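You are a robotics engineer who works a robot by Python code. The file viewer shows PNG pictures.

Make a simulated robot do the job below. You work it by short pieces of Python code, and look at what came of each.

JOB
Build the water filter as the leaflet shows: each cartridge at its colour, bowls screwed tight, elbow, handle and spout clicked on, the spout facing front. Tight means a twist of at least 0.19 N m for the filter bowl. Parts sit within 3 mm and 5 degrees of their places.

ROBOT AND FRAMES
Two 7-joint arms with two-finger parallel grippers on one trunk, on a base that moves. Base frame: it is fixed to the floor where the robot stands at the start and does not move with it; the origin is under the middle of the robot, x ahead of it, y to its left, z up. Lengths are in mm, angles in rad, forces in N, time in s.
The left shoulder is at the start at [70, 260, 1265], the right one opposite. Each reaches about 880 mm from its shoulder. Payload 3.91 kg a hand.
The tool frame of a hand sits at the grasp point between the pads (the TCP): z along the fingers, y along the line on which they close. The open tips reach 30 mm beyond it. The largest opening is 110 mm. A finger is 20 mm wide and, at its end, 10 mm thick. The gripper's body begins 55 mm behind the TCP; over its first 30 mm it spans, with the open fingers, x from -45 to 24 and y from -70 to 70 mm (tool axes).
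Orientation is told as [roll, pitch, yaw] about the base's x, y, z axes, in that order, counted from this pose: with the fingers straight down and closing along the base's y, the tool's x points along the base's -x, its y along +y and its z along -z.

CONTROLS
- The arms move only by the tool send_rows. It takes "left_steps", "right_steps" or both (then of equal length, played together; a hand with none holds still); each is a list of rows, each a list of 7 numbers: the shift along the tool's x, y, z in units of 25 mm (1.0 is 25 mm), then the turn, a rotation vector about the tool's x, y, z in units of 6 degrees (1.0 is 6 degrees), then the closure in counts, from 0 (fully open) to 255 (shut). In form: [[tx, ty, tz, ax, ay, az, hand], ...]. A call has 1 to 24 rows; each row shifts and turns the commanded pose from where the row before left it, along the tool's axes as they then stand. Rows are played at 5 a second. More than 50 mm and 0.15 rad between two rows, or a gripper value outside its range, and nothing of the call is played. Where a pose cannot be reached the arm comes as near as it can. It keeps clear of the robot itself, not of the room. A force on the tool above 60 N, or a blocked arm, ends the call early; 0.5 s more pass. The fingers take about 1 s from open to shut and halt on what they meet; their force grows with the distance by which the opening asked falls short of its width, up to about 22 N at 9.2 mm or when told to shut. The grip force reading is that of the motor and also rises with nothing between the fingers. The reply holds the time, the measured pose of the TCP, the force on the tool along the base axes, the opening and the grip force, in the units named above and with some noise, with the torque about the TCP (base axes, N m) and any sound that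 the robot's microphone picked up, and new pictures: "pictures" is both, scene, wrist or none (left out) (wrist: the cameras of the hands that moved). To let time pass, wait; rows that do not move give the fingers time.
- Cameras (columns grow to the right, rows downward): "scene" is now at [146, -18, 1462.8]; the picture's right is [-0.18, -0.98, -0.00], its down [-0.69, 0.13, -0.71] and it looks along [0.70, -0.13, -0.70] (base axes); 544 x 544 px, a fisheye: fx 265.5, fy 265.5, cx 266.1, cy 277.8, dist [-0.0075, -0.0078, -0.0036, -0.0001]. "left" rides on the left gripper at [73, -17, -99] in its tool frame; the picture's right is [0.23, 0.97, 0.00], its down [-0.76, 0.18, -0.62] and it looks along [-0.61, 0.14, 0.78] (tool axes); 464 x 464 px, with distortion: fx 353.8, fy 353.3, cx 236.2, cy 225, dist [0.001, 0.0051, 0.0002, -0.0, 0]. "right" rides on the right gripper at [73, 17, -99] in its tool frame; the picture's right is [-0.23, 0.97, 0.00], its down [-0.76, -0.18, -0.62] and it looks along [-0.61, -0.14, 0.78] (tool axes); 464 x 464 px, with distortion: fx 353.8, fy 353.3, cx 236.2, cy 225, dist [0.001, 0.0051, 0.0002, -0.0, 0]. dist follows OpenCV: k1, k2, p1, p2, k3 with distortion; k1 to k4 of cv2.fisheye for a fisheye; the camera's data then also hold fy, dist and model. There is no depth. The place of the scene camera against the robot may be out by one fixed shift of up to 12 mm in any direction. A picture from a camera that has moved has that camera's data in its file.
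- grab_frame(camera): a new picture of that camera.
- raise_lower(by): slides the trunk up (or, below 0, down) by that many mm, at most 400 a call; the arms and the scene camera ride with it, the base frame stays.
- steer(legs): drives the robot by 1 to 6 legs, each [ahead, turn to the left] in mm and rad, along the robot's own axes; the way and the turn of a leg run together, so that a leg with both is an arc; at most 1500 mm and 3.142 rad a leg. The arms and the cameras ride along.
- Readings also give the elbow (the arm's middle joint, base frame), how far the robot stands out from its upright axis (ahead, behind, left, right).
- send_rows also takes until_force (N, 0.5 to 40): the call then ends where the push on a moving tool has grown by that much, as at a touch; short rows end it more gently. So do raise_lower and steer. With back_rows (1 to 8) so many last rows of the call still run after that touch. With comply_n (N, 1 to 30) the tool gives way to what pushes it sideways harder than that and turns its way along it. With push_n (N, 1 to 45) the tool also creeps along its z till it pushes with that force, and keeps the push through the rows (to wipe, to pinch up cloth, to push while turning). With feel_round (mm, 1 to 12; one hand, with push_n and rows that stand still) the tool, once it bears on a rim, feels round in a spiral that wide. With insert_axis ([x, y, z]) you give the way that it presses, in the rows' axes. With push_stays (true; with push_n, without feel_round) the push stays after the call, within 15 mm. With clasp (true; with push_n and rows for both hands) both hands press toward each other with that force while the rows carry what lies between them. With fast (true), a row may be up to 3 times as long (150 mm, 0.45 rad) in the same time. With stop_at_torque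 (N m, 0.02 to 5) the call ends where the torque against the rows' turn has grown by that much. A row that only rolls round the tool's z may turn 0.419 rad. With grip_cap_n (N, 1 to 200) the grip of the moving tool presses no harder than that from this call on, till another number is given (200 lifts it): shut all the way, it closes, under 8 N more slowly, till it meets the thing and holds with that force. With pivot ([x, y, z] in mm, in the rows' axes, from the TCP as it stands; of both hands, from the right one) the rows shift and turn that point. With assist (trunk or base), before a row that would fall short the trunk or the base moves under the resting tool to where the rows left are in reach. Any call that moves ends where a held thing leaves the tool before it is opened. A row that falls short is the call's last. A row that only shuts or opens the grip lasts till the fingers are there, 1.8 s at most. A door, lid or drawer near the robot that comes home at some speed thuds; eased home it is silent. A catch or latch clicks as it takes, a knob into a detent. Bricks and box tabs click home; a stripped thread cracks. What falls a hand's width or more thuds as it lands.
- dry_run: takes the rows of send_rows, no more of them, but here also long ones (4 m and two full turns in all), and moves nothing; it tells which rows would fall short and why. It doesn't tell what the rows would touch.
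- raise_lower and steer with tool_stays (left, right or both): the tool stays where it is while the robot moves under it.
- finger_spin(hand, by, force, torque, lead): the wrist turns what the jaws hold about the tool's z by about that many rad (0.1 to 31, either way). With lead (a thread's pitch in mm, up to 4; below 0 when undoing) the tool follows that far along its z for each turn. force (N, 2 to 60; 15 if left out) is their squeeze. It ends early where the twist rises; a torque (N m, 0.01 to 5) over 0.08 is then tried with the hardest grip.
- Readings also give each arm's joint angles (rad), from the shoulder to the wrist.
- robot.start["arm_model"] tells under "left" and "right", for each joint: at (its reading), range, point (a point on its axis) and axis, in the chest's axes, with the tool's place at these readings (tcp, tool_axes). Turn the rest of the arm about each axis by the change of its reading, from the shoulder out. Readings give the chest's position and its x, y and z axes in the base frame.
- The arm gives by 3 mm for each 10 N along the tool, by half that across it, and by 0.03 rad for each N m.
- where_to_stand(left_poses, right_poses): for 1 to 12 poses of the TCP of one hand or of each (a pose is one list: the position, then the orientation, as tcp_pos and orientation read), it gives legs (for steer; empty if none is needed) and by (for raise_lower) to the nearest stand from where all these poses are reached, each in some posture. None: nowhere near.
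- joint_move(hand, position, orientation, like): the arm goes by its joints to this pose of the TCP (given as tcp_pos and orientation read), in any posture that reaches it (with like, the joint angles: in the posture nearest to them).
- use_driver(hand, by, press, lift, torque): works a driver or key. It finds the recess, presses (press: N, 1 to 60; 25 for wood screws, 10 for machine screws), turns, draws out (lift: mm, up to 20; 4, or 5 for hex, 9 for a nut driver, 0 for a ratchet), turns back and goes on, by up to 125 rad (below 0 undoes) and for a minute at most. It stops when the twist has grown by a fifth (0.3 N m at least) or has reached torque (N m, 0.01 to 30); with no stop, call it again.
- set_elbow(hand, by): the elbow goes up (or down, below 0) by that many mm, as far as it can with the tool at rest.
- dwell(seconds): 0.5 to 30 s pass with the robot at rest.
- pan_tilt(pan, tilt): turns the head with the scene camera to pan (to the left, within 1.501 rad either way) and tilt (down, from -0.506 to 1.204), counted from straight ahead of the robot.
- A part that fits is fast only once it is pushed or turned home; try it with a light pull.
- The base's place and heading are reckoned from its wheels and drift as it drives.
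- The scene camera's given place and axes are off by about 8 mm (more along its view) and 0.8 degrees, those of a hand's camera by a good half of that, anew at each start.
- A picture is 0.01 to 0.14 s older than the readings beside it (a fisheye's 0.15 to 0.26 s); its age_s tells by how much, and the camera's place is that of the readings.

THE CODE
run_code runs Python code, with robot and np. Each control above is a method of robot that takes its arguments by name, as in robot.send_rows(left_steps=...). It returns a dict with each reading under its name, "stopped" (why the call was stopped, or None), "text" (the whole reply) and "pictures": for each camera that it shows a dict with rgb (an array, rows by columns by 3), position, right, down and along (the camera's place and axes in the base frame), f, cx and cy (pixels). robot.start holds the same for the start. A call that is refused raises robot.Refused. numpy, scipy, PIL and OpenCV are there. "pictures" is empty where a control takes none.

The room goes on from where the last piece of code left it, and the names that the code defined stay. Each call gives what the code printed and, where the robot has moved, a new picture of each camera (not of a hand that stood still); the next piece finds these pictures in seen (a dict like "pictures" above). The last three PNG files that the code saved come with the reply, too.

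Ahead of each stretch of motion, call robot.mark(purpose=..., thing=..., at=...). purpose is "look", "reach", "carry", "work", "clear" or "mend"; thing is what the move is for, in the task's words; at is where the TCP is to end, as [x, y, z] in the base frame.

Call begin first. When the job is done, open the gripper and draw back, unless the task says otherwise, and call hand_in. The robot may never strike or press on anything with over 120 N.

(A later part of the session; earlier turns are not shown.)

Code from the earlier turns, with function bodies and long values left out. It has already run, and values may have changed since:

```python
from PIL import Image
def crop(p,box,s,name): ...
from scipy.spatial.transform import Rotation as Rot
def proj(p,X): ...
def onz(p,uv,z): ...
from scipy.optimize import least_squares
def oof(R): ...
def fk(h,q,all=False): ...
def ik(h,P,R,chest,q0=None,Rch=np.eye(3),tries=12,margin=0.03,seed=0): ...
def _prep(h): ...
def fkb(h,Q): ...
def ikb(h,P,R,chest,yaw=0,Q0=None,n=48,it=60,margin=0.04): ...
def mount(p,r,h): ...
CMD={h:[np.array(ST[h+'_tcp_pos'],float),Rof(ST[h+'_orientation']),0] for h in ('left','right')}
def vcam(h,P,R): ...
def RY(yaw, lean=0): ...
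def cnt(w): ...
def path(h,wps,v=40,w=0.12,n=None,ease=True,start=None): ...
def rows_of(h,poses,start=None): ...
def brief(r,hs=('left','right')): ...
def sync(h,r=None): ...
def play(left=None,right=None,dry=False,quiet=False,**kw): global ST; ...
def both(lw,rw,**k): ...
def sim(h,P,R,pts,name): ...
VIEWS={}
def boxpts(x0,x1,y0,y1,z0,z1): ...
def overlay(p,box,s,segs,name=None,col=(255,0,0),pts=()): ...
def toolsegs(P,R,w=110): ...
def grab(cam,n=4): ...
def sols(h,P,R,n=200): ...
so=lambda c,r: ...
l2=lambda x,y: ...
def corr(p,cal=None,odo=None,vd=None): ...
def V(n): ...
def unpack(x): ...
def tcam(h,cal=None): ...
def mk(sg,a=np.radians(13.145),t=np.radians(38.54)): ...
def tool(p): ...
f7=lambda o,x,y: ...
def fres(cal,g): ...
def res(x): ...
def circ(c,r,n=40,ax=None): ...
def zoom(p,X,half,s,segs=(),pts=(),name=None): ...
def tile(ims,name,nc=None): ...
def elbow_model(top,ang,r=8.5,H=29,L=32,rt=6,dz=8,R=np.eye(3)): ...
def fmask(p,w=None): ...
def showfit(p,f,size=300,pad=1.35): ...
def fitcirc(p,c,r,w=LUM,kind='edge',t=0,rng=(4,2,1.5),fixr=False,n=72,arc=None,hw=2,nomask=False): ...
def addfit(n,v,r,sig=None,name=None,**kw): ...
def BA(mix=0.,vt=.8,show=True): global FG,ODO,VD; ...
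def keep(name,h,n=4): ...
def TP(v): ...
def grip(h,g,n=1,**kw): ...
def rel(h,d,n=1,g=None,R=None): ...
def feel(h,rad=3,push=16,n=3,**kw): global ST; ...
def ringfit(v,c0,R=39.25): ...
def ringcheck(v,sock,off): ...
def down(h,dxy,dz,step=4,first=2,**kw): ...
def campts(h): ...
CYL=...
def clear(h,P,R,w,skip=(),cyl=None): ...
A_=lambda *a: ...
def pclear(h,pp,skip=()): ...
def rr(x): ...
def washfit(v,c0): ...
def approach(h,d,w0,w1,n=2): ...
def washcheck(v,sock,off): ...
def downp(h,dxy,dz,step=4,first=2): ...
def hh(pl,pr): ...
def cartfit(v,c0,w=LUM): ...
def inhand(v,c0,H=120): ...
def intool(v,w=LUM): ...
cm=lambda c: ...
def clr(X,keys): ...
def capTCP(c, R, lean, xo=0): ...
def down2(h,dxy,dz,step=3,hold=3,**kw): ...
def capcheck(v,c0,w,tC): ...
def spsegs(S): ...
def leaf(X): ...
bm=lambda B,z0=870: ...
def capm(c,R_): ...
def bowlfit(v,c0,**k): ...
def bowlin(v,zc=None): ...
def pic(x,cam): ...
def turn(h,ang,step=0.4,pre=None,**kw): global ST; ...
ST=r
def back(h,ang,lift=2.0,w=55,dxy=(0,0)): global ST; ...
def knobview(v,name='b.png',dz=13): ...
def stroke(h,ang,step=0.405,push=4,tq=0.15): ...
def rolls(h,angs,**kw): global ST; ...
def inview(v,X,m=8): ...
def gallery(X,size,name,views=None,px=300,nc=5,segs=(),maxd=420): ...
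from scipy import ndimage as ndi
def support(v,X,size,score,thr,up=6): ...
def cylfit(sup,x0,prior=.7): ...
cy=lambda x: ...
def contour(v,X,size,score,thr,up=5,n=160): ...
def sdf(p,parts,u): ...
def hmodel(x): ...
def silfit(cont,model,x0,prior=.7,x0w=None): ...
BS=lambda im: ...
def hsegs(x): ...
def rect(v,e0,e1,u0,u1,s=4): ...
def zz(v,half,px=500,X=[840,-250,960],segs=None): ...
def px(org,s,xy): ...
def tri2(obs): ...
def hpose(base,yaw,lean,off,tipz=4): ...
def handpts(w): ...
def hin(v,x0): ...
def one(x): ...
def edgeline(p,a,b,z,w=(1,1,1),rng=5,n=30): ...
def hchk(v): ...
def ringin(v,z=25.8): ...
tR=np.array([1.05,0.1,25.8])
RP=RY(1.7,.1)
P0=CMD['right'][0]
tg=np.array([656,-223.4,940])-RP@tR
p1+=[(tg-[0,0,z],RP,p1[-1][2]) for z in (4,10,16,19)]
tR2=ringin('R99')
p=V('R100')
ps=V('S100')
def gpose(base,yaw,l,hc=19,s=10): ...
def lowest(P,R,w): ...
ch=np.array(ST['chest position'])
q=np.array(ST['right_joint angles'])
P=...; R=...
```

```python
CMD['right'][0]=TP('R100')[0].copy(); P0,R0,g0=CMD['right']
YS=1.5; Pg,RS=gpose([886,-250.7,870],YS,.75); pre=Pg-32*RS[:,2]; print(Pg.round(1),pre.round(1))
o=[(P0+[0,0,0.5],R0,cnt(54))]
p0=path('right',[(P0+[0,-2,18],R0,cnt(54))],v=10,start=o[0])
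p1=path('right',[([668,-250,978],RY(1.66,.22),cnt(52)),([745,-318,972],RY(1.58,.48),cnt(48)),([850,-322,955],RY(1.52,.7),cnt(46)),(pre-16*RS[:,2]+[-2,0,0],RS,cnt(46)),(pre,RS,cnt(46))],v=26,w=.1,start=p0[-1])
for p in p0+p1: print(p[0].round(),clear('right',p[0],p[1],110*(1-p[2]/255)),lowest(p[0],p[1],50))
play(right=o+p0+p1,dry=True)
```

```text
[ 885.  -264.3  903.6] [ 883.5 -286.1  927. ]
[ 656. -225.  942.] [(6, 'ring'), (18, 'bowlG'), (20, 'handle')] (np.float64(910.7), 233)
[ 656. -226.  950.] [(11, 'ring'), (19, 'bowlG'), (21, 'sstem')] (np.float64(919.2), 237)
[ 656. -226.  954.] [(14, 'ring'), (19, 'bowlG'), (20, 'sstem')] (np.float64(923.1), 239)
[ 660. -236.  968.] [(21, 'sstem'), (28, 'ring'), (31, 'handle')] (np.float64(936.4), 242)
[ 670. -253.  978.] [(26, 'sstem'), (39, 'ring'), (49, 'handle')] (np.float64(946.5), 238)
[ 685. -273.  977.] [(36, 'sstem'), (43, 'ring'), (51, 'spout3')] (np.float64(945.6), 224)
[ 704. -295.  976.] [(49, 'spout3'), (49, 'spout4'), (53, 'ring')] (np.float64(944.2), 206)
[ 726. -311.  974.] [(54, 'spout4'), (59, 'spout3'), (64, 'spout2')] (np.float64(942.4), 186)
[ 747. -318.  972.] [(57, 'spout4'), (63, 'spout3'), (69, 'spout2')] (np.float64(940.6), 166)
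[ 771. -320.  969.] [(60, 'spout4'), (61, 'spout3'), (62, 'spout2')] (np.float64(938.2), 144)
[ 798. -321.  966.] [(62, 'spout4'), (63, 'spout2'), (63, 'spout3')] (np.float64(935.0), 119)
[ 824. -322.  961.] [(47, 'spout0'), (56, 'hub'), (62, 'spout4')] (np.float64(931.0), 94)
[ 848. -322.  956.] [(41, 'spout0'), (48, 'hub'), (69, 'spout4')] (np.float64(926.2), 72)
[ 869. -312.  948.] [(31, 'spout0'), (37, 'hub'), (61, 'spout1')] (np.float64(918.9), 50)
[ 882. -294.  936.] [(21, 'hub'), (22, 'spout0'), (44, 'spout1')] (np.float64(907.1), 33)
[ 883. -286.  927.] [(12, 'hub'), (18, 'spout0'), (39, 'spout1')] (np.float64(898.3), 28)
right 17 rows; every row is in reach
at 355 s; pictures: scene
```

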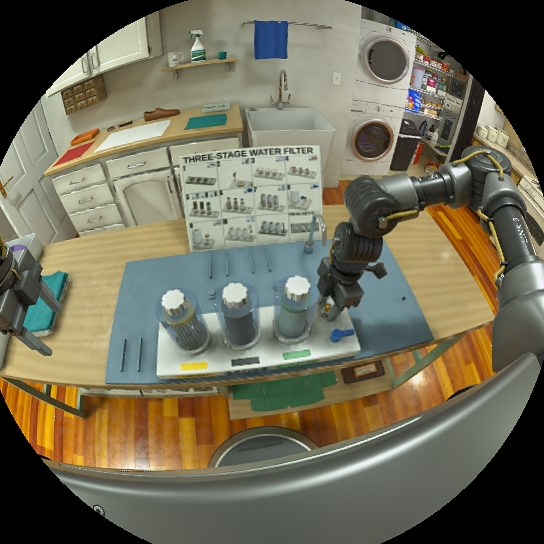

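```python
robot.mark(purpose='clear',thing='ring',at=[656,-226,954])
play(right=o+p0,quiet=True); keep('R101','right')
robot.mark(purpose='reach',thing='spout',at=[885,-264,904])
r=play(right=p1)
keep('R102','right'); keep('S102','scene',10); P,R=TP('R102'); print(P.round(1),oof(R).round(3))
p=V('R102')
tile([zoom(V('R101'),[656,-223,912],80,4,segs=[circ([655.5,-223.3,910],13.05)]),zoom(p,[886,-250.7,895],80,4,segs=[circ([886,-250.7,870],15),circ([885.5,-250.7,901],15)])],'a.png')
```

```text
right tcp [886.2, -286.0, 927.9] ori [-0.006, -0.756, 1.505] err [2.7 0.1 0.9] F [-0.4, 0.8, 0.8] M [0.04, 0.04, 0.0] w 46.6 gf 0.1 q [ 1.48  0.6  -1.99  0.93 -0.65  0.85  0.73]
t 359.5 chest [227.0, -0.3, 1262.2] stopped: None ["right joints allow a turn about the tool's z of: [2.967, -4.189]"]
[ 885.3 -285.9  928. ] [-0.01 -0.76  1.51]
at 360 s; pictures: scene, right, a.png
```

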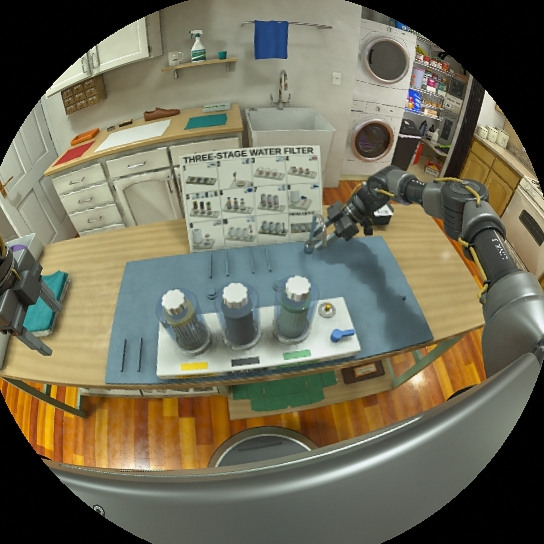

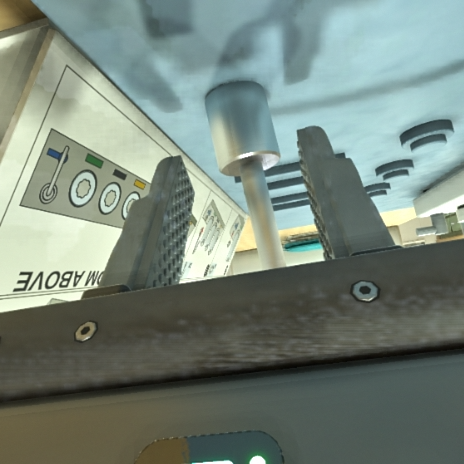

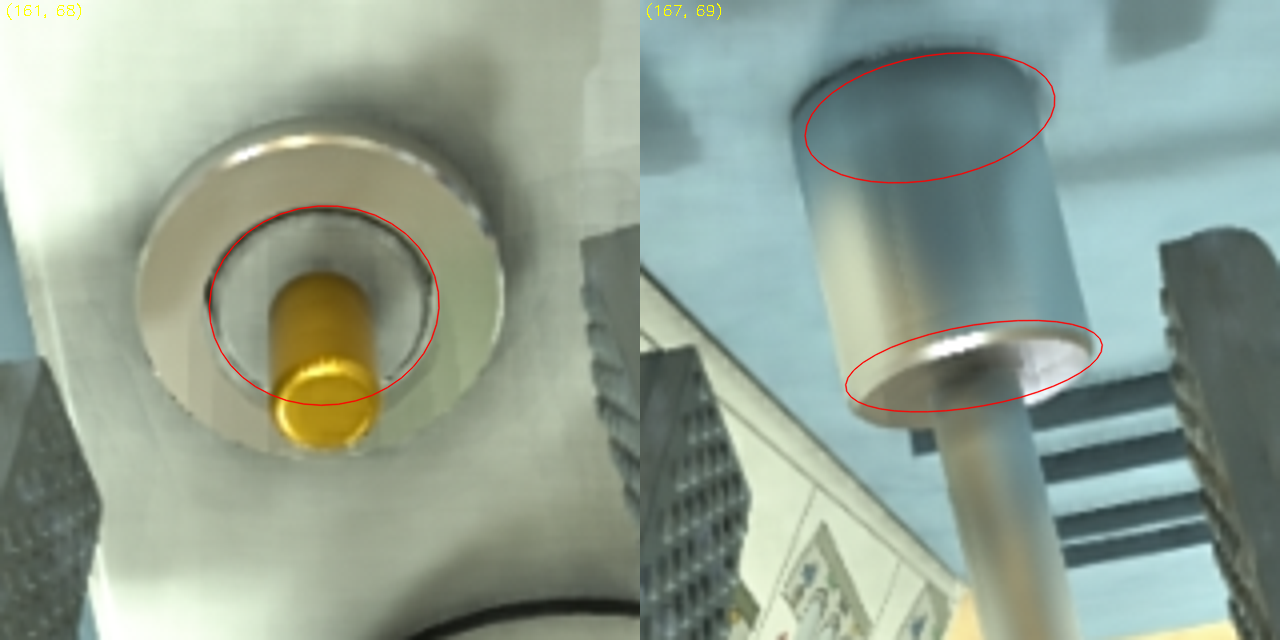

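```python
from scipy.ndimage import map_coordinates,gaussian_filter
def spmodel(x,sh):
    "x: hub bottom x,y,z, lean about x, about y, yaw ; sh: hub h, riser top, arch points"
    R=Rot.from_rotvec([x[3],x[4],0]).as_matrix()@Rot.from_euler('z',x[5]).as_matrix(); B=np.array(x[:3],float)
    L=np.array([[0,0,0],[0,0,sh[0]],[0,0,sh[1]]]+[[sh[2+2*i],0,sh[3+2*i]] for i in range(4)],float)
    return B+L@R.T
def silpts(p,A,B,r,ts):
    X=A+np.outer(ts,B-A); n=np.cross(B-A,X-p['position']); n/=np.linalg.norm(n,axis=1,keepdims=True)
    return X,n
def findedges(v,W,rad,segs,rng):
    p=V(v); I=[gaussian_filter(p['rgb'][...,c].astype(float),.5) for c in range(3)]; M=np.zeros(I[0].shape,bool) if v[0]=='S' else ndi.binary_dilation(fmask(p),iterations=2); o=[]
    for k in segs:
        ts=np.linspace(.12,.88,16 if k==1 else 8); X,n=silpts(p,W[k],W[k+1],rad[k],ts)
        for sg in (-1,1):
            u=proj(p,X+sg*rad[k]*n); tg=proj(p,X+sg*rad[k]*n+(W[k+1]-W[k])*.01)-u; tg/=np.linalg.norm(tg,axis=1,keepdims=True); nr=np.c_[tg[:,1],-tg[:,0]]
            s=np.arange(-rng,rng+.01,.1)
            for i in range(len(ts)):
                U=u[i]+np.outer(s,nr[i]); ui=np.round(u[i]).astype(int)
                if ui.min()<4 or ui.max()>I[0].shape[0]-5 or M[ui[1],ui[0]]: continue
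                g=np.sqrt(sum((map_coordinates(c,[U[:,1]+.5*nr[i,1],U[:,0]+.5*nr[i,0]],order=1)-map_coordinates(c,[U[:,1]-.5*nr[i,1],U[:,0]-.5*nr[i,0]],order=1))**2 for c in I)); j=g.argmax()
                if 0<j<len(s)-1 and g[j]>8: o.append((k,ts[i],sg,U[j],nr[i]))
    return o
def spfit(use,x,sh,free_sh=True,rngs=(3,2,1.5),prior=.6,wx=(0,0,5,0,0,0),rad0=(15,5.5)):
    x=np.array(x,float); sh=np.array(sh,float); x0=x.copy(); sh0=sh.copy(); rr=np.array(rad0,float); vs=list(use); PV={v:V(v) for v in vs}
    for rng in rngs:
        W=spmodel(x,sh); rad=[rr[0]]+[rr[1]]*5; E={v:findedges(v,W,rad,use[v],rng*(.6 if v[0]=='S' else 1)) for v in vs}
        def res(y):
            W=spmodel(y[:6],y[6:16]); rad=[y[16]]+[y[17]]*5; o=[(y[:6]-x0)*wx,(y[6:16]-sh0)*(.3 if free_sh else 30),(y[16:18]-rad0)*(2 if free_sh else 30)]
            for i,v in enumerate(vs):
                off=y[18+2*i:20+2*i]; o.append(off/prior); p=PV[v]
                if not E[v]: continue
                K=np.array([e[0] for e in E[v]]); T=np.array([e[1] for e in E[v]]); SG=np.array([e[2] for e in E[v]]); U=np.array([e[3] for e in E[v]]); N=np.array([e[4] for e in E[v]])
                X=W[K]+T[:,None]*(W[K+1]-W[K]); n=np.cross(W[K+1]-W[K],X-p['position']); n/=np.linalg.norm(n,axis=1,keepdims=True)
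                o.append(((proj(p,X+(SG*np.array(rad)[K])[:,None]*n)+off-U)*N).sum(1)/.5)
            return np.concatenate(o)
        s=least_squares(res,np.r_[x,sh,rr,np.zeros(2*len(vs))],loss='soft_l1',x_scale=np.r_[1,1,1,.01,.01,.01,np.ones(12+2*len(vs))]); x,sh,rr=s.x[:6],s.x[6:16],s.x[16:18]
    print('pose',x[:3].round(2),np.degrees(x[3:]).round(2),'shape',sh.round(1).tolist(),rr.round(2),{v:(len(E[v]),s.x[18+2*i:20+2*i].round(1).tolist()) for i,v in enumerate(vs)}); return x,sh,rr
def spsegs(v,x,sh,rr):
    W=spmodel(x,sh); p=V(v); o=[]
    for k in range(6):
        r_=rr[0] if k==0 else rr[1]; X,n=silpts(p,W[k],W[k+1],r_,np.array([0,1.])); o+=[X+r_*n,X-r_*n]
    return o+[circ(W[0],rr[0],ax=W[1]-W[0]),circ(W[1],rr[0],ax=W[1]-W[0])]
xsp=np.array([887.6,-250.7,870.8,0,-0.06,np.radians(177)]); sh=np.array([32,146,27,170,59,170,83,153,94,127.])
use={'R102':[0,1],'R10':[0,1,2,3,4,5],'R76':[0,1,2],'R77':[0,1],'R81':[0,1],'R85':[0,1],'R78':[4,5],'S100':[0,1,4,5],'S89':[0],'S67':[0,1,4,5]}; use.pop('S89')
xsp,sh,rr=spfit(use,xsp,sh)
tile([zz(v,h,X=X_,segs=spsegs(v,xsp,sh,rr)) for v,h,X_ in (('R102',110,[886,-250,915]),('R10',100,[850,-250,990]),('R78',60,[810,-250,1000]),('S100',28,[840,-250,960]),('R76',100,[880,-250,960]),('R77',100,[880,-250,940]))],'a.png',3)
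```

```text
pose [ 887.73 -250.34  870.81] [  0.59  -3.57 176.62] shape [31.9, 149.7, 30.6, 169.9, 64.8, 168.4, 78.6, 155.1, 94.2, 127.1] [14.56  5.35] {'R102': (27, [-0.4, 0.0]), 'R10': (88, [0.1, 0.1]), 'R76': (45, [0.2, 0.2]), 'R77': (40, [0.3, 0.2]), 'R81': (29, [0.5, 0.6]), 'R85': (27, [-0.1, 0.0]), 'R78': (22, [0.1, 0.1]), 'S100': (69, [0.1, -0.2]), 'S67': (43, [0.3, 0.3])}
at 360 s; pictures: a.png
```

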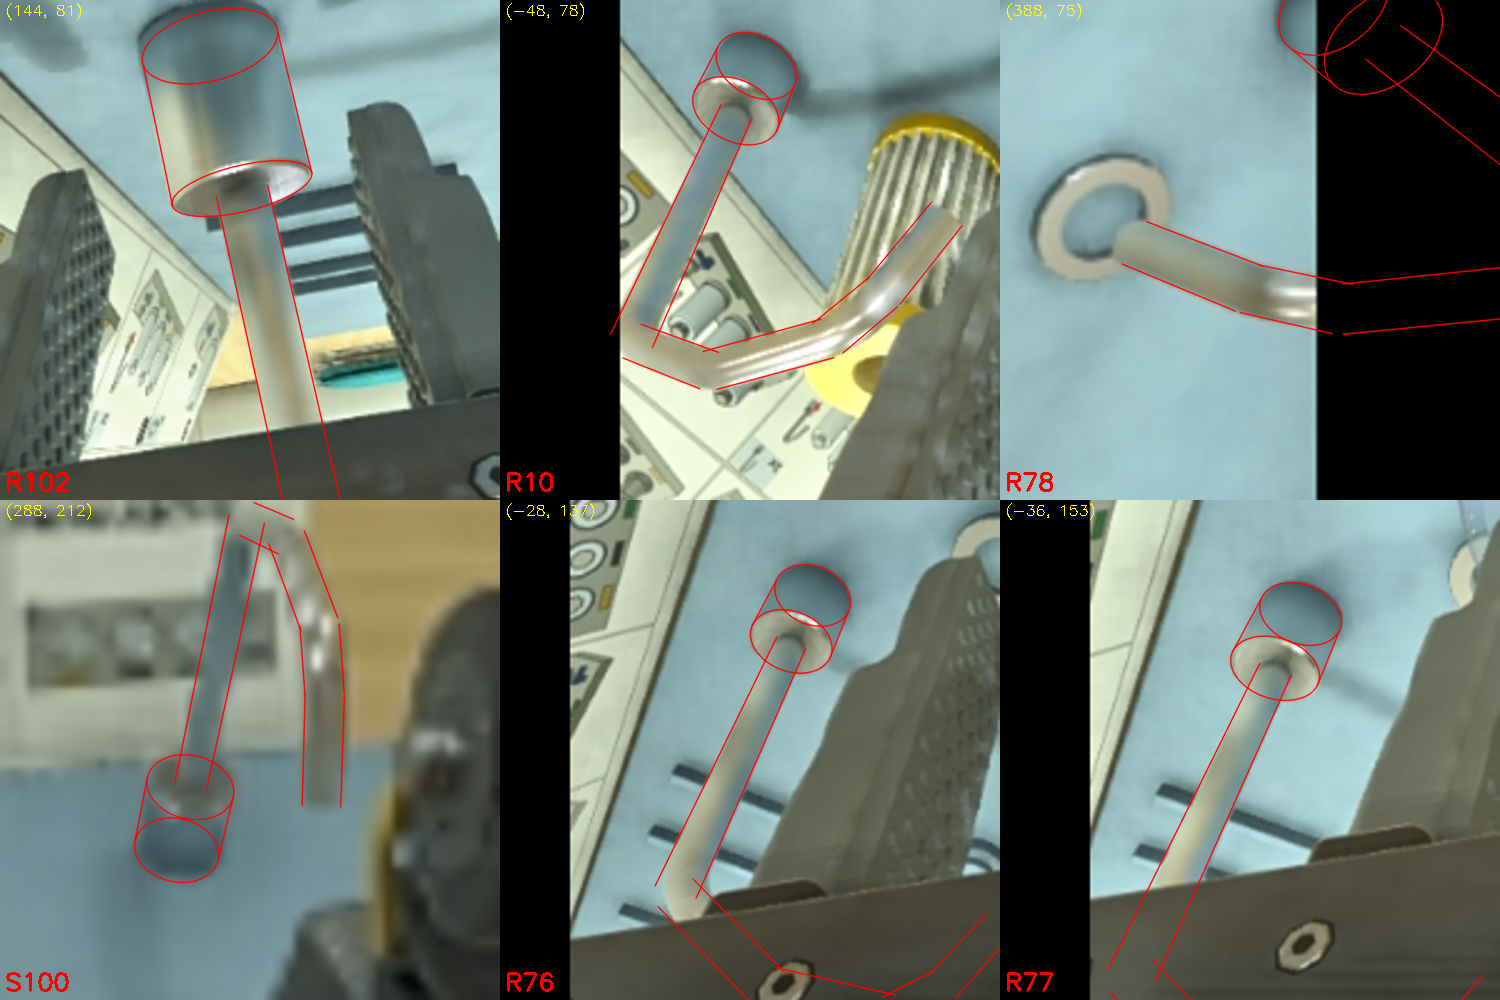

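```python
P,R=TP('R102'); CMD['right'][0]=P.copy(); RS=RY(1.505,.756); CMD['right'][1]=RS
Pg,_=gpose([887.2,-250.3,870],1.505,.756); print(Pg.round(1))
r=play(right=[(P+(Pg-P)*t,RS,cnt(44)) for t in (.15,.33,.52,.71,.88,1)],until_force=4)
keep('R103','right'); P,R=TP('R103'); print(P.round(1))
x3,_,_=spfit({'R103':[0,1]},xsp,sh,free_sh=False,prior=.02,wx=(0,1,5,300,0,300),rad0=rr)
W=spmodel(x3,sh); print('hub bottom,mid in tool',(R.T@(W[0]-P)).round(1),(R.T@(W[0]+(W[1]-W[0])*19/32-P)).round(1))
Image.fromarray(zz('R103',110,800,X=[886,-250,895],segs=spsegs('R103',x3,sh,rr))).save('a.png')
```

```text
[ 886.3 -264.   903.6]
right tcp [884.7, -263.5, 903.3] ori [-0.006, -0.756, 1.505] err [-1.6  0.5 -0.3] F [0.5, -0.3, -0.5] M [-0.03, 0.05, 0.0] w 44.0 gf 0.1 q [ 1.43  0.56 -1.97  0.91 -0.63  0.81  0.74]
t 361.3 chest [227.3, 0.1, 1262.2] stopped: None ["right joints allow a turn about the tool's z of: [2.967, -4.363]"]
[ 884.3 -263.9  903.8]
pose [ 886.72 -251.38  870.81] [  0.6   -3.94 176.62] shape [31.9, 149.7, 30.6, 169.9, 64.8, 168.4, 78.6, 155.1, 94.2, 127.1] [14.56  5.36] {'R103': (20, [-0.0, -0.0])}
hub bottom,mid in tool [13.5 -1.5 32.7] [ 0.7 -0.3 18.7]
at 361 s; pictures: scene, right, a.png
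```

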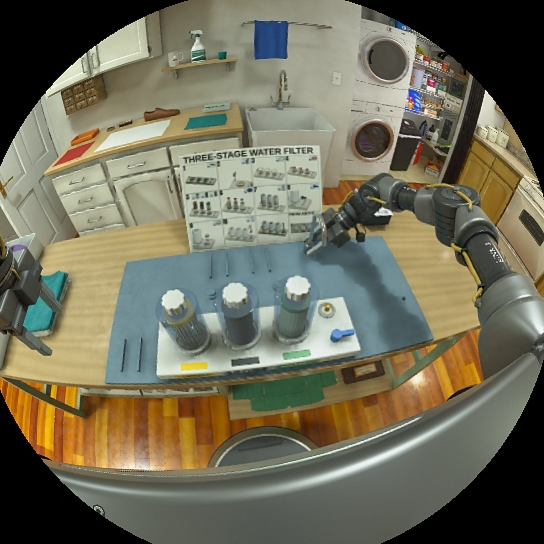

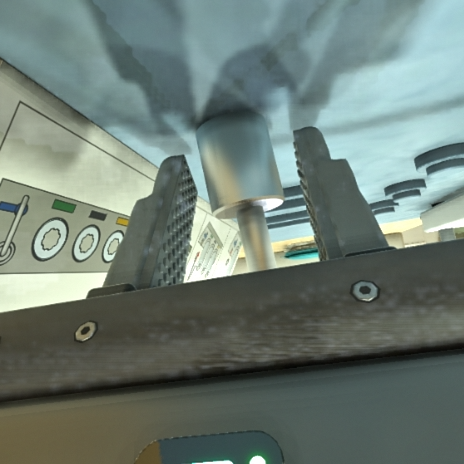

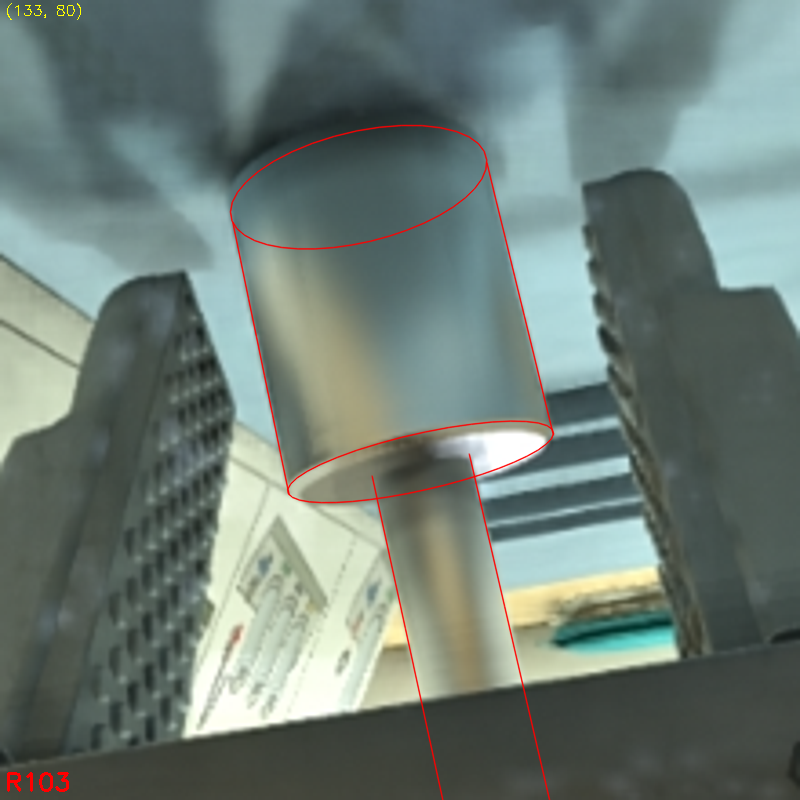

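```python
P0=CMD['right'][0].copy()
r=play(right=[(P0+[0.5,0,0],RS,cnt(36)),(P0+[0.5,0,0],RS,cnt(14))])
keep('R104','right'); keep('S104','scene',10); P,R=TP('R104'); print(P.round(1))
x4,_,_=spfit({'R104':[0,1],'S104':[1,3,4,5]},np.r_[886.2,-251.2,870.2,0.01,-0.005,xsp[5]],sh,free_sh=False,prior=.3,wx=(0,1,5,0,0,0),rad0=rr,rngs=(4,2.5,1.5))
tile([zz('R104',110,700,X=[886,-250,895],segs=spsegs('R104',x4,sh,rr)),zz('S104',28,700,segs=spsegs('S104',x4,sh,rr))],'a.png')
```

```text
right tcp [885.2, -263.6, 903.1] ori [-0.007, -0.756, 1.505] err [-1.6  0.4 -0.5] F [-0.4, 0.1, 2.1] M [-0.03, -0.02, -0.02] w 28.6 gf 22.5 q [ 1.43  0.56 -1.97  0.91 -0.63  0.82  0.74]
t 362.3 chest [227.2, 0.2, 1262.2] stopped: None ["right joints allow a turn about the tool's z of: [2.967, -4.363]"]
[ 884.8 -264.   903.6]
pose [ 885.6  -252.46  870.2 ] [ -1.46   0.1  177.86] shape [31.9, 149.7, 30.6, 169.9, 64.8, 168.4, 78.6, 155.1, 94.2, 127.1] [14.56  5.37] {'R104': (4, [-0.0, 0.0]), 'S104': (67, [0.2, 0.0])}
at 362 s; pictures: scene, right, a.png
```

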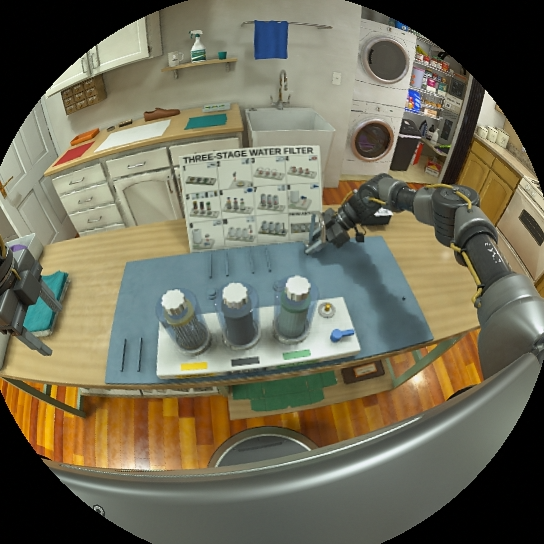

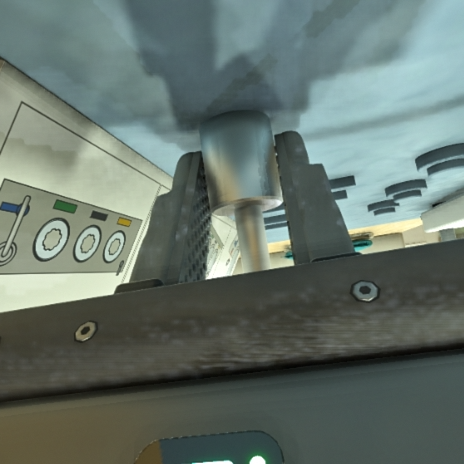

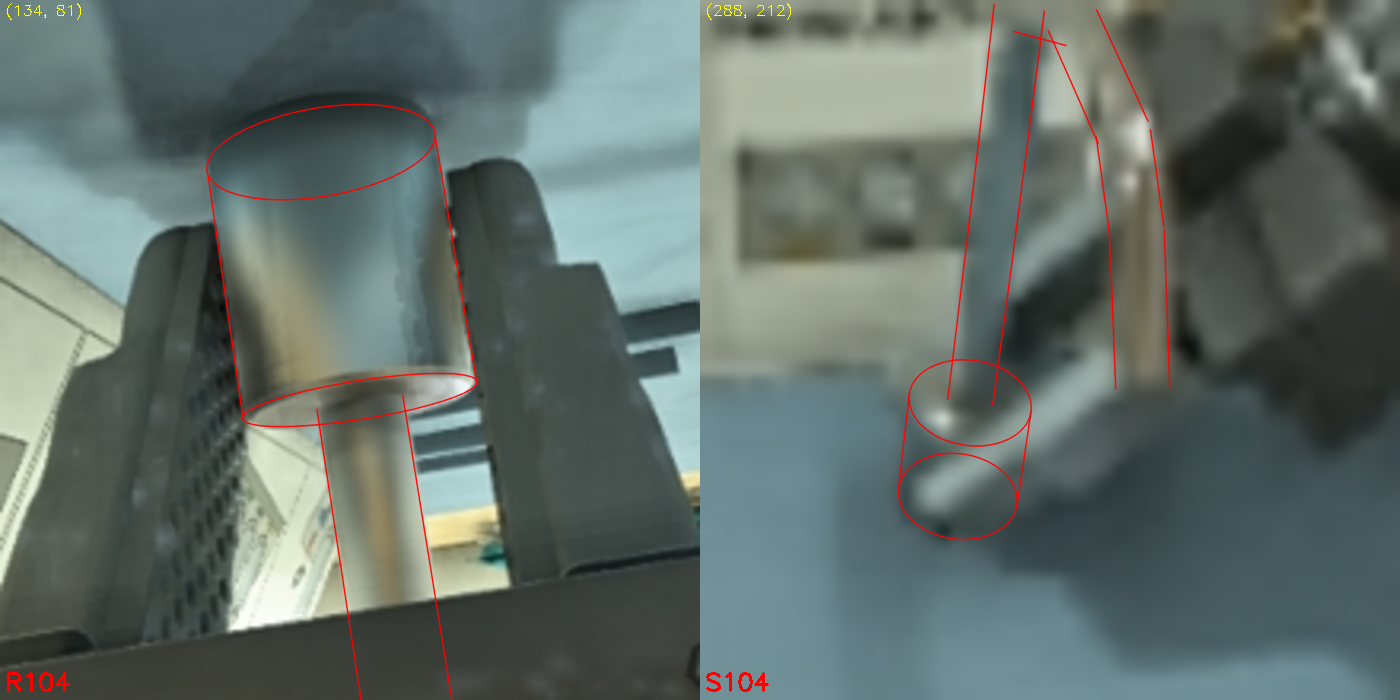

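```python
for k in ['hub']+['spout%d'%i for i in range(5)]: CYL.pop(k)
P,R=TP('R104'); tS=R.T@(np.array([885.7,-251.8,870.2])-P); print(tS.round(2))
CMD['right'][0]=P.copy(); P0=P.copy()
tg=np.array([655.7,-223.3,938])-R@tS
p1=[(P0+[0,0,z],RS,cnt(14)) for z in (4,12,23)]
p1+=path('right',[(P0+[-6,0,45],),([810,-258,980],),([690,-239,981],),(tg+[4,0,5],),(tg,)],v=26,start=p1[-1])
print(len(p1),pclear('right',p1,skip=('sstem',)))
robot.mark(purpose='carry',thing='spout',at=[655,-236,944])
r=play(right=p1)
keep('R105','right'); keep('S105','scene',10); P,R=TP('R105'); print(P.round(1),oof(R).round(3),'hub bottom',(P+R@tS).round(1))
x5,_,_=spfit({'R105':[0,1],'S105':[1,2,3,4,5]},np.r_[P+R@tS,-0.01,0.0,np.radians(177.3)],sh,free_sh=False,prior=.3,wx=(1,1,5,0,0,0),rad0=rr,rngs=(4,2.5,1.5))
st=[circ([655.7,-223.3,z],5.7) for z in (910.5,928.5)]
tile([zz('R105',110,700,X=[656,-223,945],segs=spsegs('R105',x5,sh,rr)+st),zz('S105',50,700,X=[620,-223,1020],segs=spsegs('S105',x5,sh,rr)+st)],'a.png')
```

```text
[14.03  0.05 32.67]
14 (32, 'ring', [655.0, -235.0, 971.0])
right tcp [657.2, -236.0, 970.5] ori [-0.006, -0.757, 1.505] err [ 2.4 -0.5 -0.9] F [-0.5, -0.3, -0.4] M [-0.01, 0.0, -0.03] w 28.6 gf 21.8 q [ 1.47  1.11 -1.82  2.1  -0.65  0.19  1.03]
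t 365.6 chest [227.5, 0.1, 1262.2] stopped: None ["right joints allow a turn about the tool's z of: [1.92, -4.014]"]
[ 657.  -236.   970.2] [-0.01 -0.76  1.51] hub bottom [ 657.9 -223.9  936.8]
pose [ 658.04 -223.93  936.76] [ -0.28  -0.38 177.45] shape [31.9, 149.7, 30.6, 169.9, 64.8, 168.4, 78.6, 155.1, 94.2, 127.1] [14.56  5.36] {'R105': (4, [-0.0, 0.0]), 'S105': (82, [0.0, 0.1])}
at 366 s; pictures: scene, right, a.png
```

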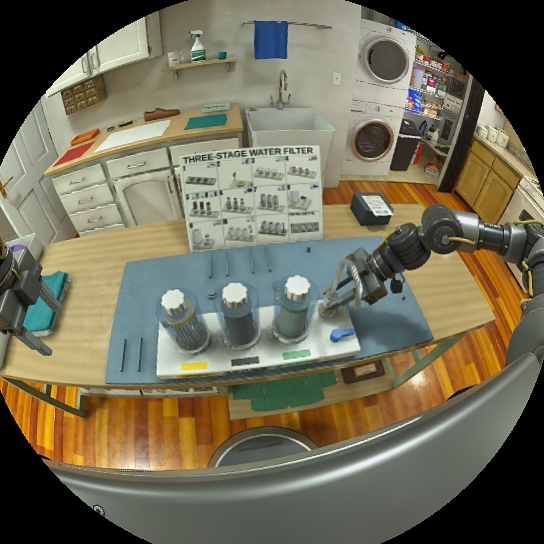

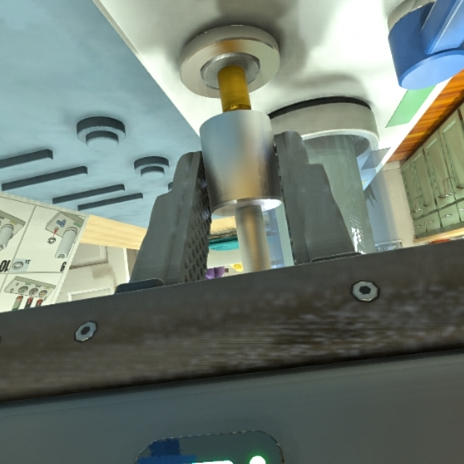

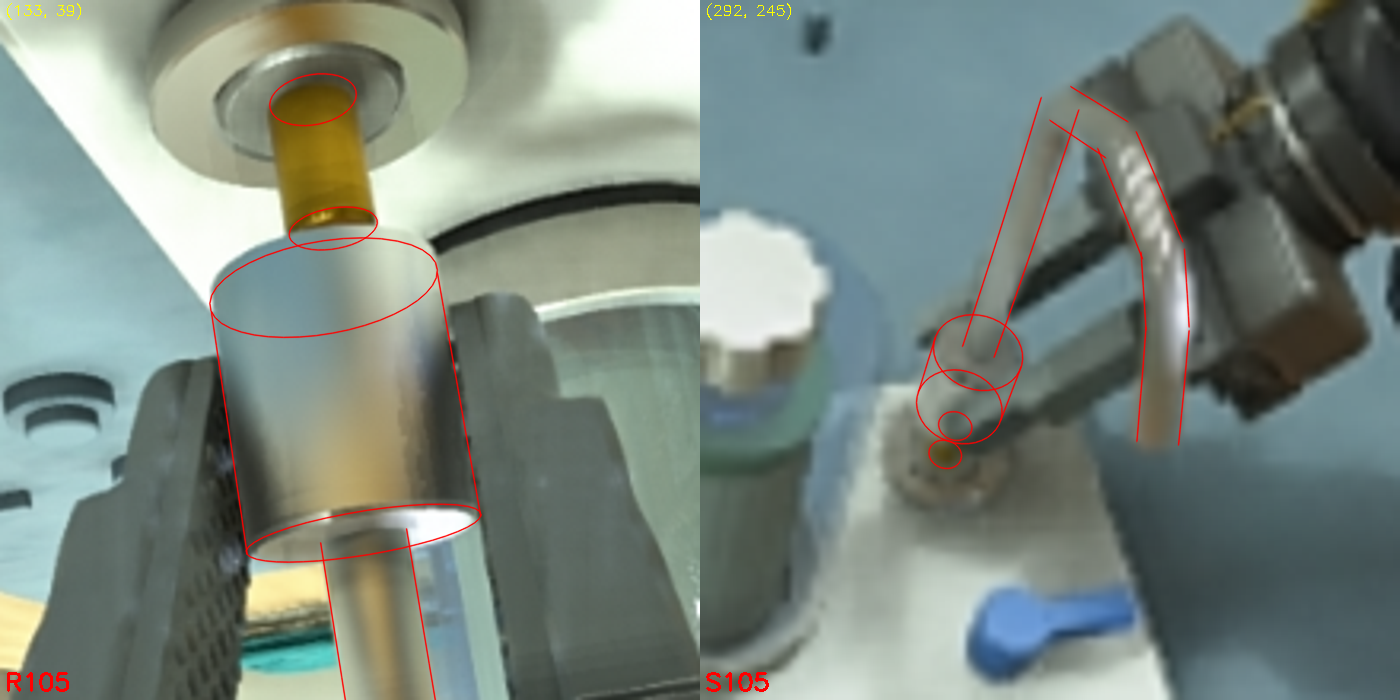

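```python
def ringfix(v,c0=(655.7,-223.3,910.3)):
    p=V(v); f=fitcirc(p,c0,21,w=[1,1,1],rng=(4,2,2),n=120,arc=lambda D,f:f<0.25); g=fitcirc(p,c0,21,w=[-1,-1,-1],rng=(4,2,2),n=120,arc=lambda D,f:f<0.25)
    for q in (f,g):
        if q: print(q['c'].round(1),round(q['r'],2),q['n'],round(q['rms'],2),'scaled',(p['position']+(q['c']-p['position'])*21/q['r']).round(1))
    return f,g
f,g=ringfix('R105')
p=V('S105'); hb=x5[:3]+[0,0,-1.7]
ims=[showfit(V('R105'),f,450),showfit(V('R105'),g,450),zoom(p,[656,-223,930],18,12.5,segs=[circ([655.7,-223.3,910.3],21),circ(hb,14.6),circ(hb+[0,0,33.7],14.6)]),zoom(p,[656,-223,930],18,12.5)]
tile(ims,'a.png',2)
```

```text
[ 656.5 -222.1  910.3] 20.98 41 0.1 scaled [ 656.5 -222.   910.2]
[ 655.9 -222.9  910.3] 20.55 33 0.2 scaled [ 656.4 -219.9  908.4]
at 366 s; pictures: a.png
```

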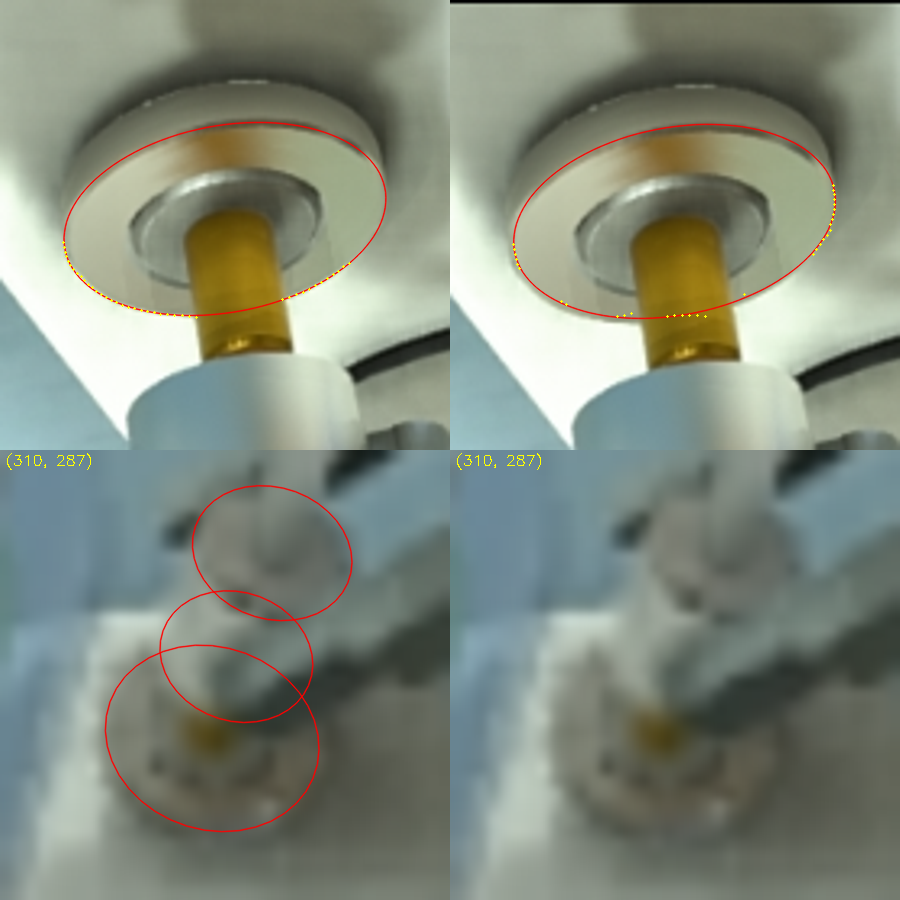

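```python
P0=CMD['right'][0].copy(); g=CMD['right'][2]
r=play(right=[(P0+[-1.5,0.8,-2],RS,g),(P0+[-1.5,0.8,-4],RS,g)])
P5,R5=TP('R105'); tS=R5.T@(np.array([658.04,-223.4,935.1])-P5)
def schk(v):
    keep(v,'right'); P,R=TP(v); hb=P+R@tS; f,g=ringfix(v); print('hub bottom',hb.round(1),'off',(hb-f['c'])[:2].round(1))
    c=f['c']; Image.fromarray(zz(v,100,800,X=[656,-223,935],segs=[circ(hb,14.56),circ(hb+[0,0,33.7],14.56),circ(hb,5.8),circ([c[0],c[1],928.8],5.8),circ(c,21)])).save('a.png')
schk('R106')
```

```text
right tcp [656.1, -235.9, 965.4] ori [-0.006, -0.757, 1.505] err [ 2.8 -1.2 -2. ] F [-1.0, 0.7, -0.9] M [0.01, -0.04, 0.0] w 28.6 gf 22.3 q [ 1.46  1.11 -1.82  2.1  -0.65  0.18  1.02]
t 366.3 chest [227.2, 0.0, 1262.1] stopped: None ["right joints allow a turn about the tool's z of: [1.92, -4.014]"]
[ 656.1 -223.2  910.3] 20.75 43 0.13 scaled [ 656.4 -221.6  909.4]
[ 655.2 -225.1  910.3] 20.45 41 0.31 scaled [ 655.9 -221.5  908.2]
hub bottom [ 656.4 -223.3  930.2] off [ 0.4 -0.1]
at 366 s; pictures: scene, right, a.png
```

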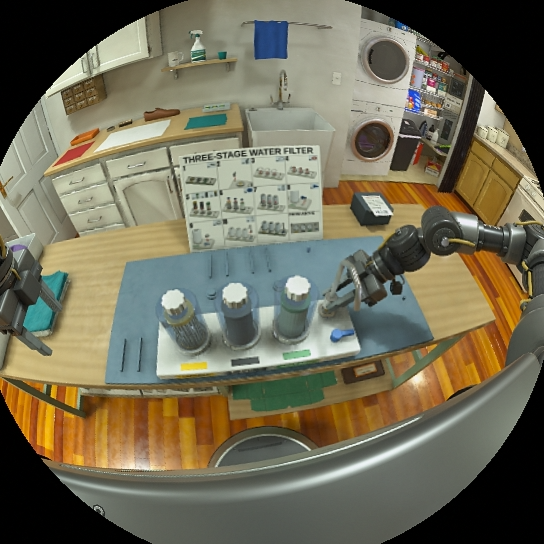

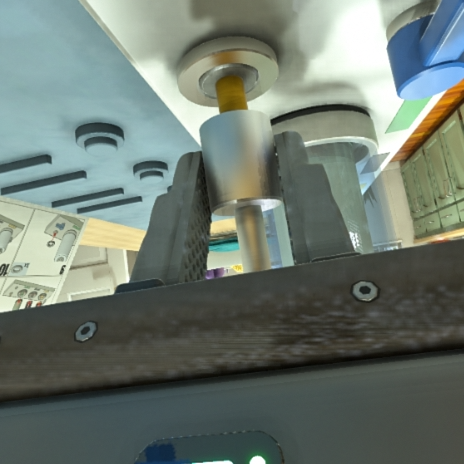

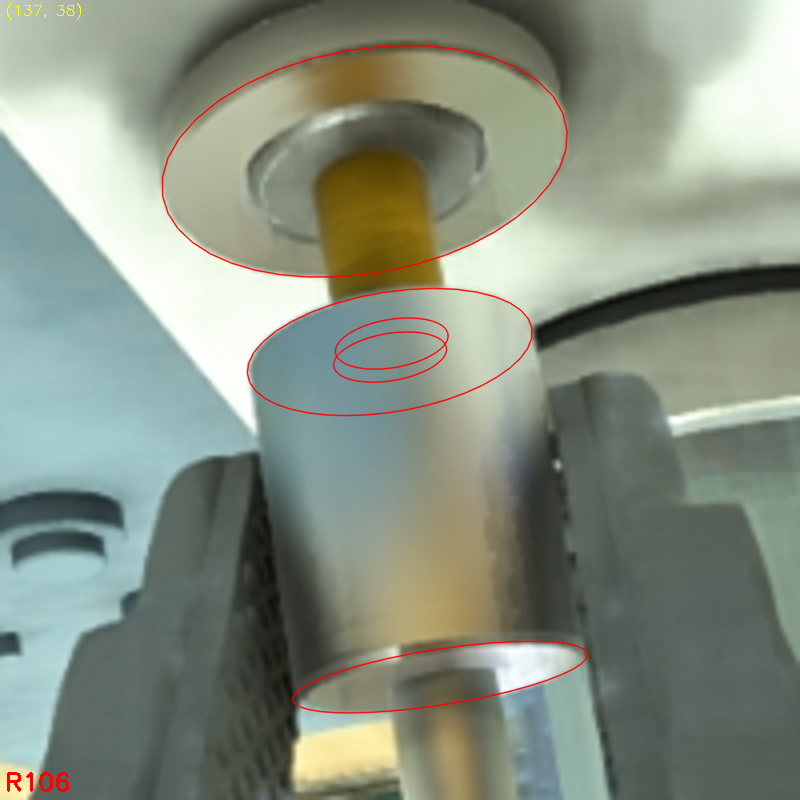

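```python
robot.mark(purpose='work',thing='spout',at=[656,-236,946])
r=down('right',(0,0.2),22,step=2,first=1.5,until_force=5)
schk('R107')
```

```text
right tcp [655.1, -235.0, 946.1] ori [-0.006, -0.757, 1.505] err [ 1.8 -0.5  0.7] F [0.2, -0.3, 0.2] M [0.06, -0.07, -0.1] w 28.6 gf 22.2 q [ 1.45  1.09 -1.88  2.07 -0.59  0.17  0.99]
t 369.6 chest [227.0, -0.1, 1262.1] stopped: stopped in row 12 (right hand): the force on the tool changed by as much as was asked; the commanded pose now lies on the row's line, as far along as the tool got ["right joints allow a turn about the tool's z of: [1.92, -4.014]", 'heard: snap', "stopped in row 12 (right hand): the force on the tool changed by as much as was asked; the commanded pose now lies on the row's line, as far along as the tool got"]
[ 655.6 -223.9  910.3] 20.26 29 0.15 scaled [ 656.5 -219.1  908.1]
[ 654.8 -224.4  910.3] 19.57 25 0.25 scaled [ 656.6 -214.7  905.9]
hub bottom [ 655.5 -222.8  910.4] off [-0.1  1.1]
at 370 s; pictures: scene, right, a.png
```

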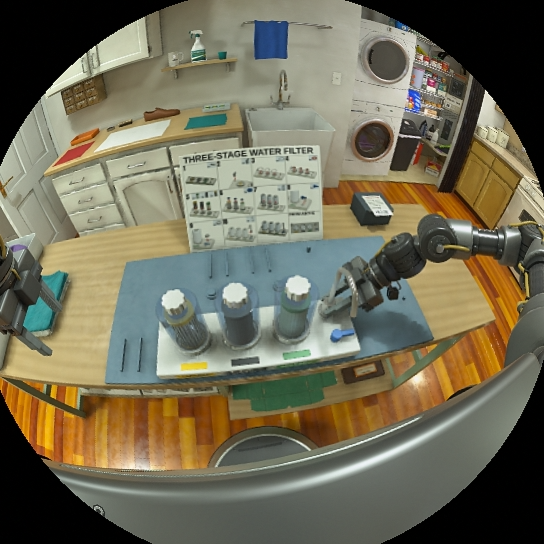

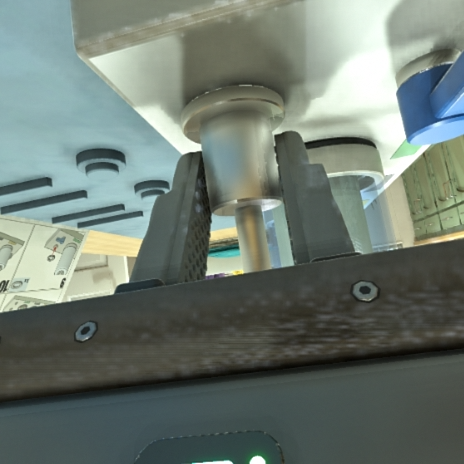

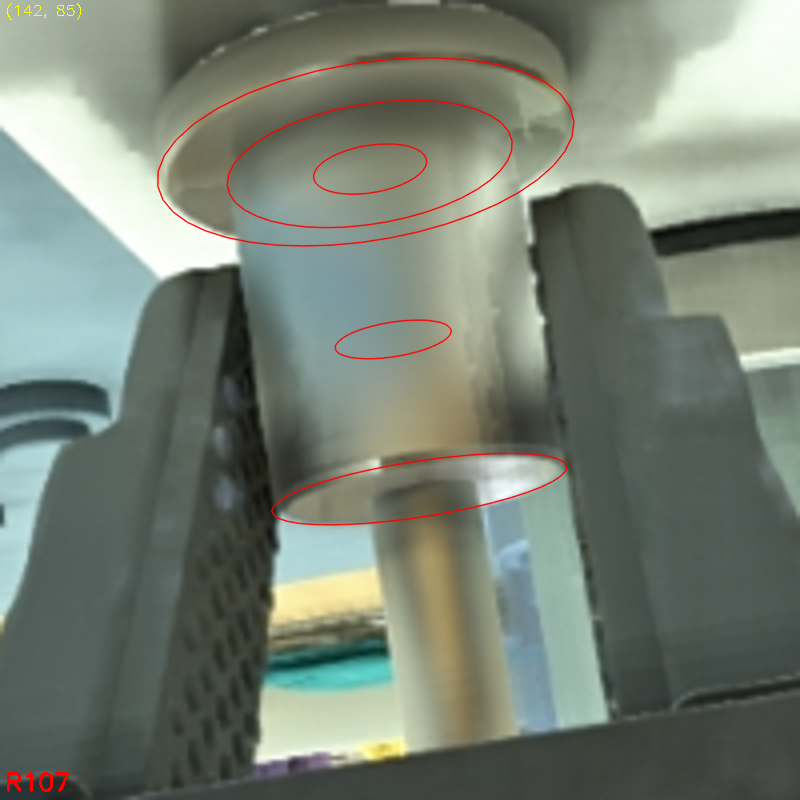

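```python
keep('S107','scene',10)
x7,_,_=spfit({'S107':[1,2,3,4,5]},np.r_[655.8,-223.2,912,0,0,np.radians(177.3)],sh,free_sh=False,prior=.3,wx=(2,2,5,100,100,0),rad0=rr,rngs=(3,2,1.5))
W=spmodel(x7,sh); CYL['hub']=[655.8,-223.2,15,945]
for i in range(5): CYL['spout%d'%i]=(W[i+1],W[i+2],5.5)
if abs(np.degrees(x7[5])-176.8)<2.5:
    CMD['right'][0]=TP('R107')[0].copy(); P0,R0,g0=CMD['right']
    o=[(P0,R0,cnt(48))]
    p1=path('right',[(P0-40*R0[:,2],R0,cnt(52)),([640,-345,1030],RY(1.5,.62),cnt(70)),([630,-400,1075],RY(1.5,.5),cnt(80))],v=26,w=.1,start=o[0])
    print(pclear('right',p1,skip=('hub','sstem','ring')))
    robot.mark(purpose='clear',thing='spout',at=[630,-400,1075])
    r=play(right=o+p1)
    keep('R108','right'); keep('S108','scene',12)
    crop(VIEWS['S108'],(140,230,400,400),5,'a.png'); crop(VIEWS['R108'],(0,0,464,320),2.6,'b.png')
```

```text
pose [ 655.79 -223.11  911.99] [  0.12  -0.3  177.12] shape [31.9, 149.7, 30.6, 169.9, 64.8, 168.4, 78.6, 155.1, 94.2, 127.1] [14.56  5.35] {'S107': (66, [-0.1, 0.0])}
(19, 'spout0', [654.0, -245.0, 956.0])
right tcp [630.7, -400.3, 1076.9] ori [0.0, -0.497, 1.499] err [ 0.7 -0.3  1.9] F [0.4, -0.9, -0.4] M [-0.01, 0.02, 0.0] w 80.5 gf 0.4 q [ 1.87  1.37 -1.72  2.06 -1.29  0.46  0.87]
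t 372.9 chest [226.9, 0.0, 1262.2] stopped: None ["right joints allow a turn about the tool's z of: [2.094, -3.84]"]
at 373 s; pictures: scene, right, a.png, b.png
```

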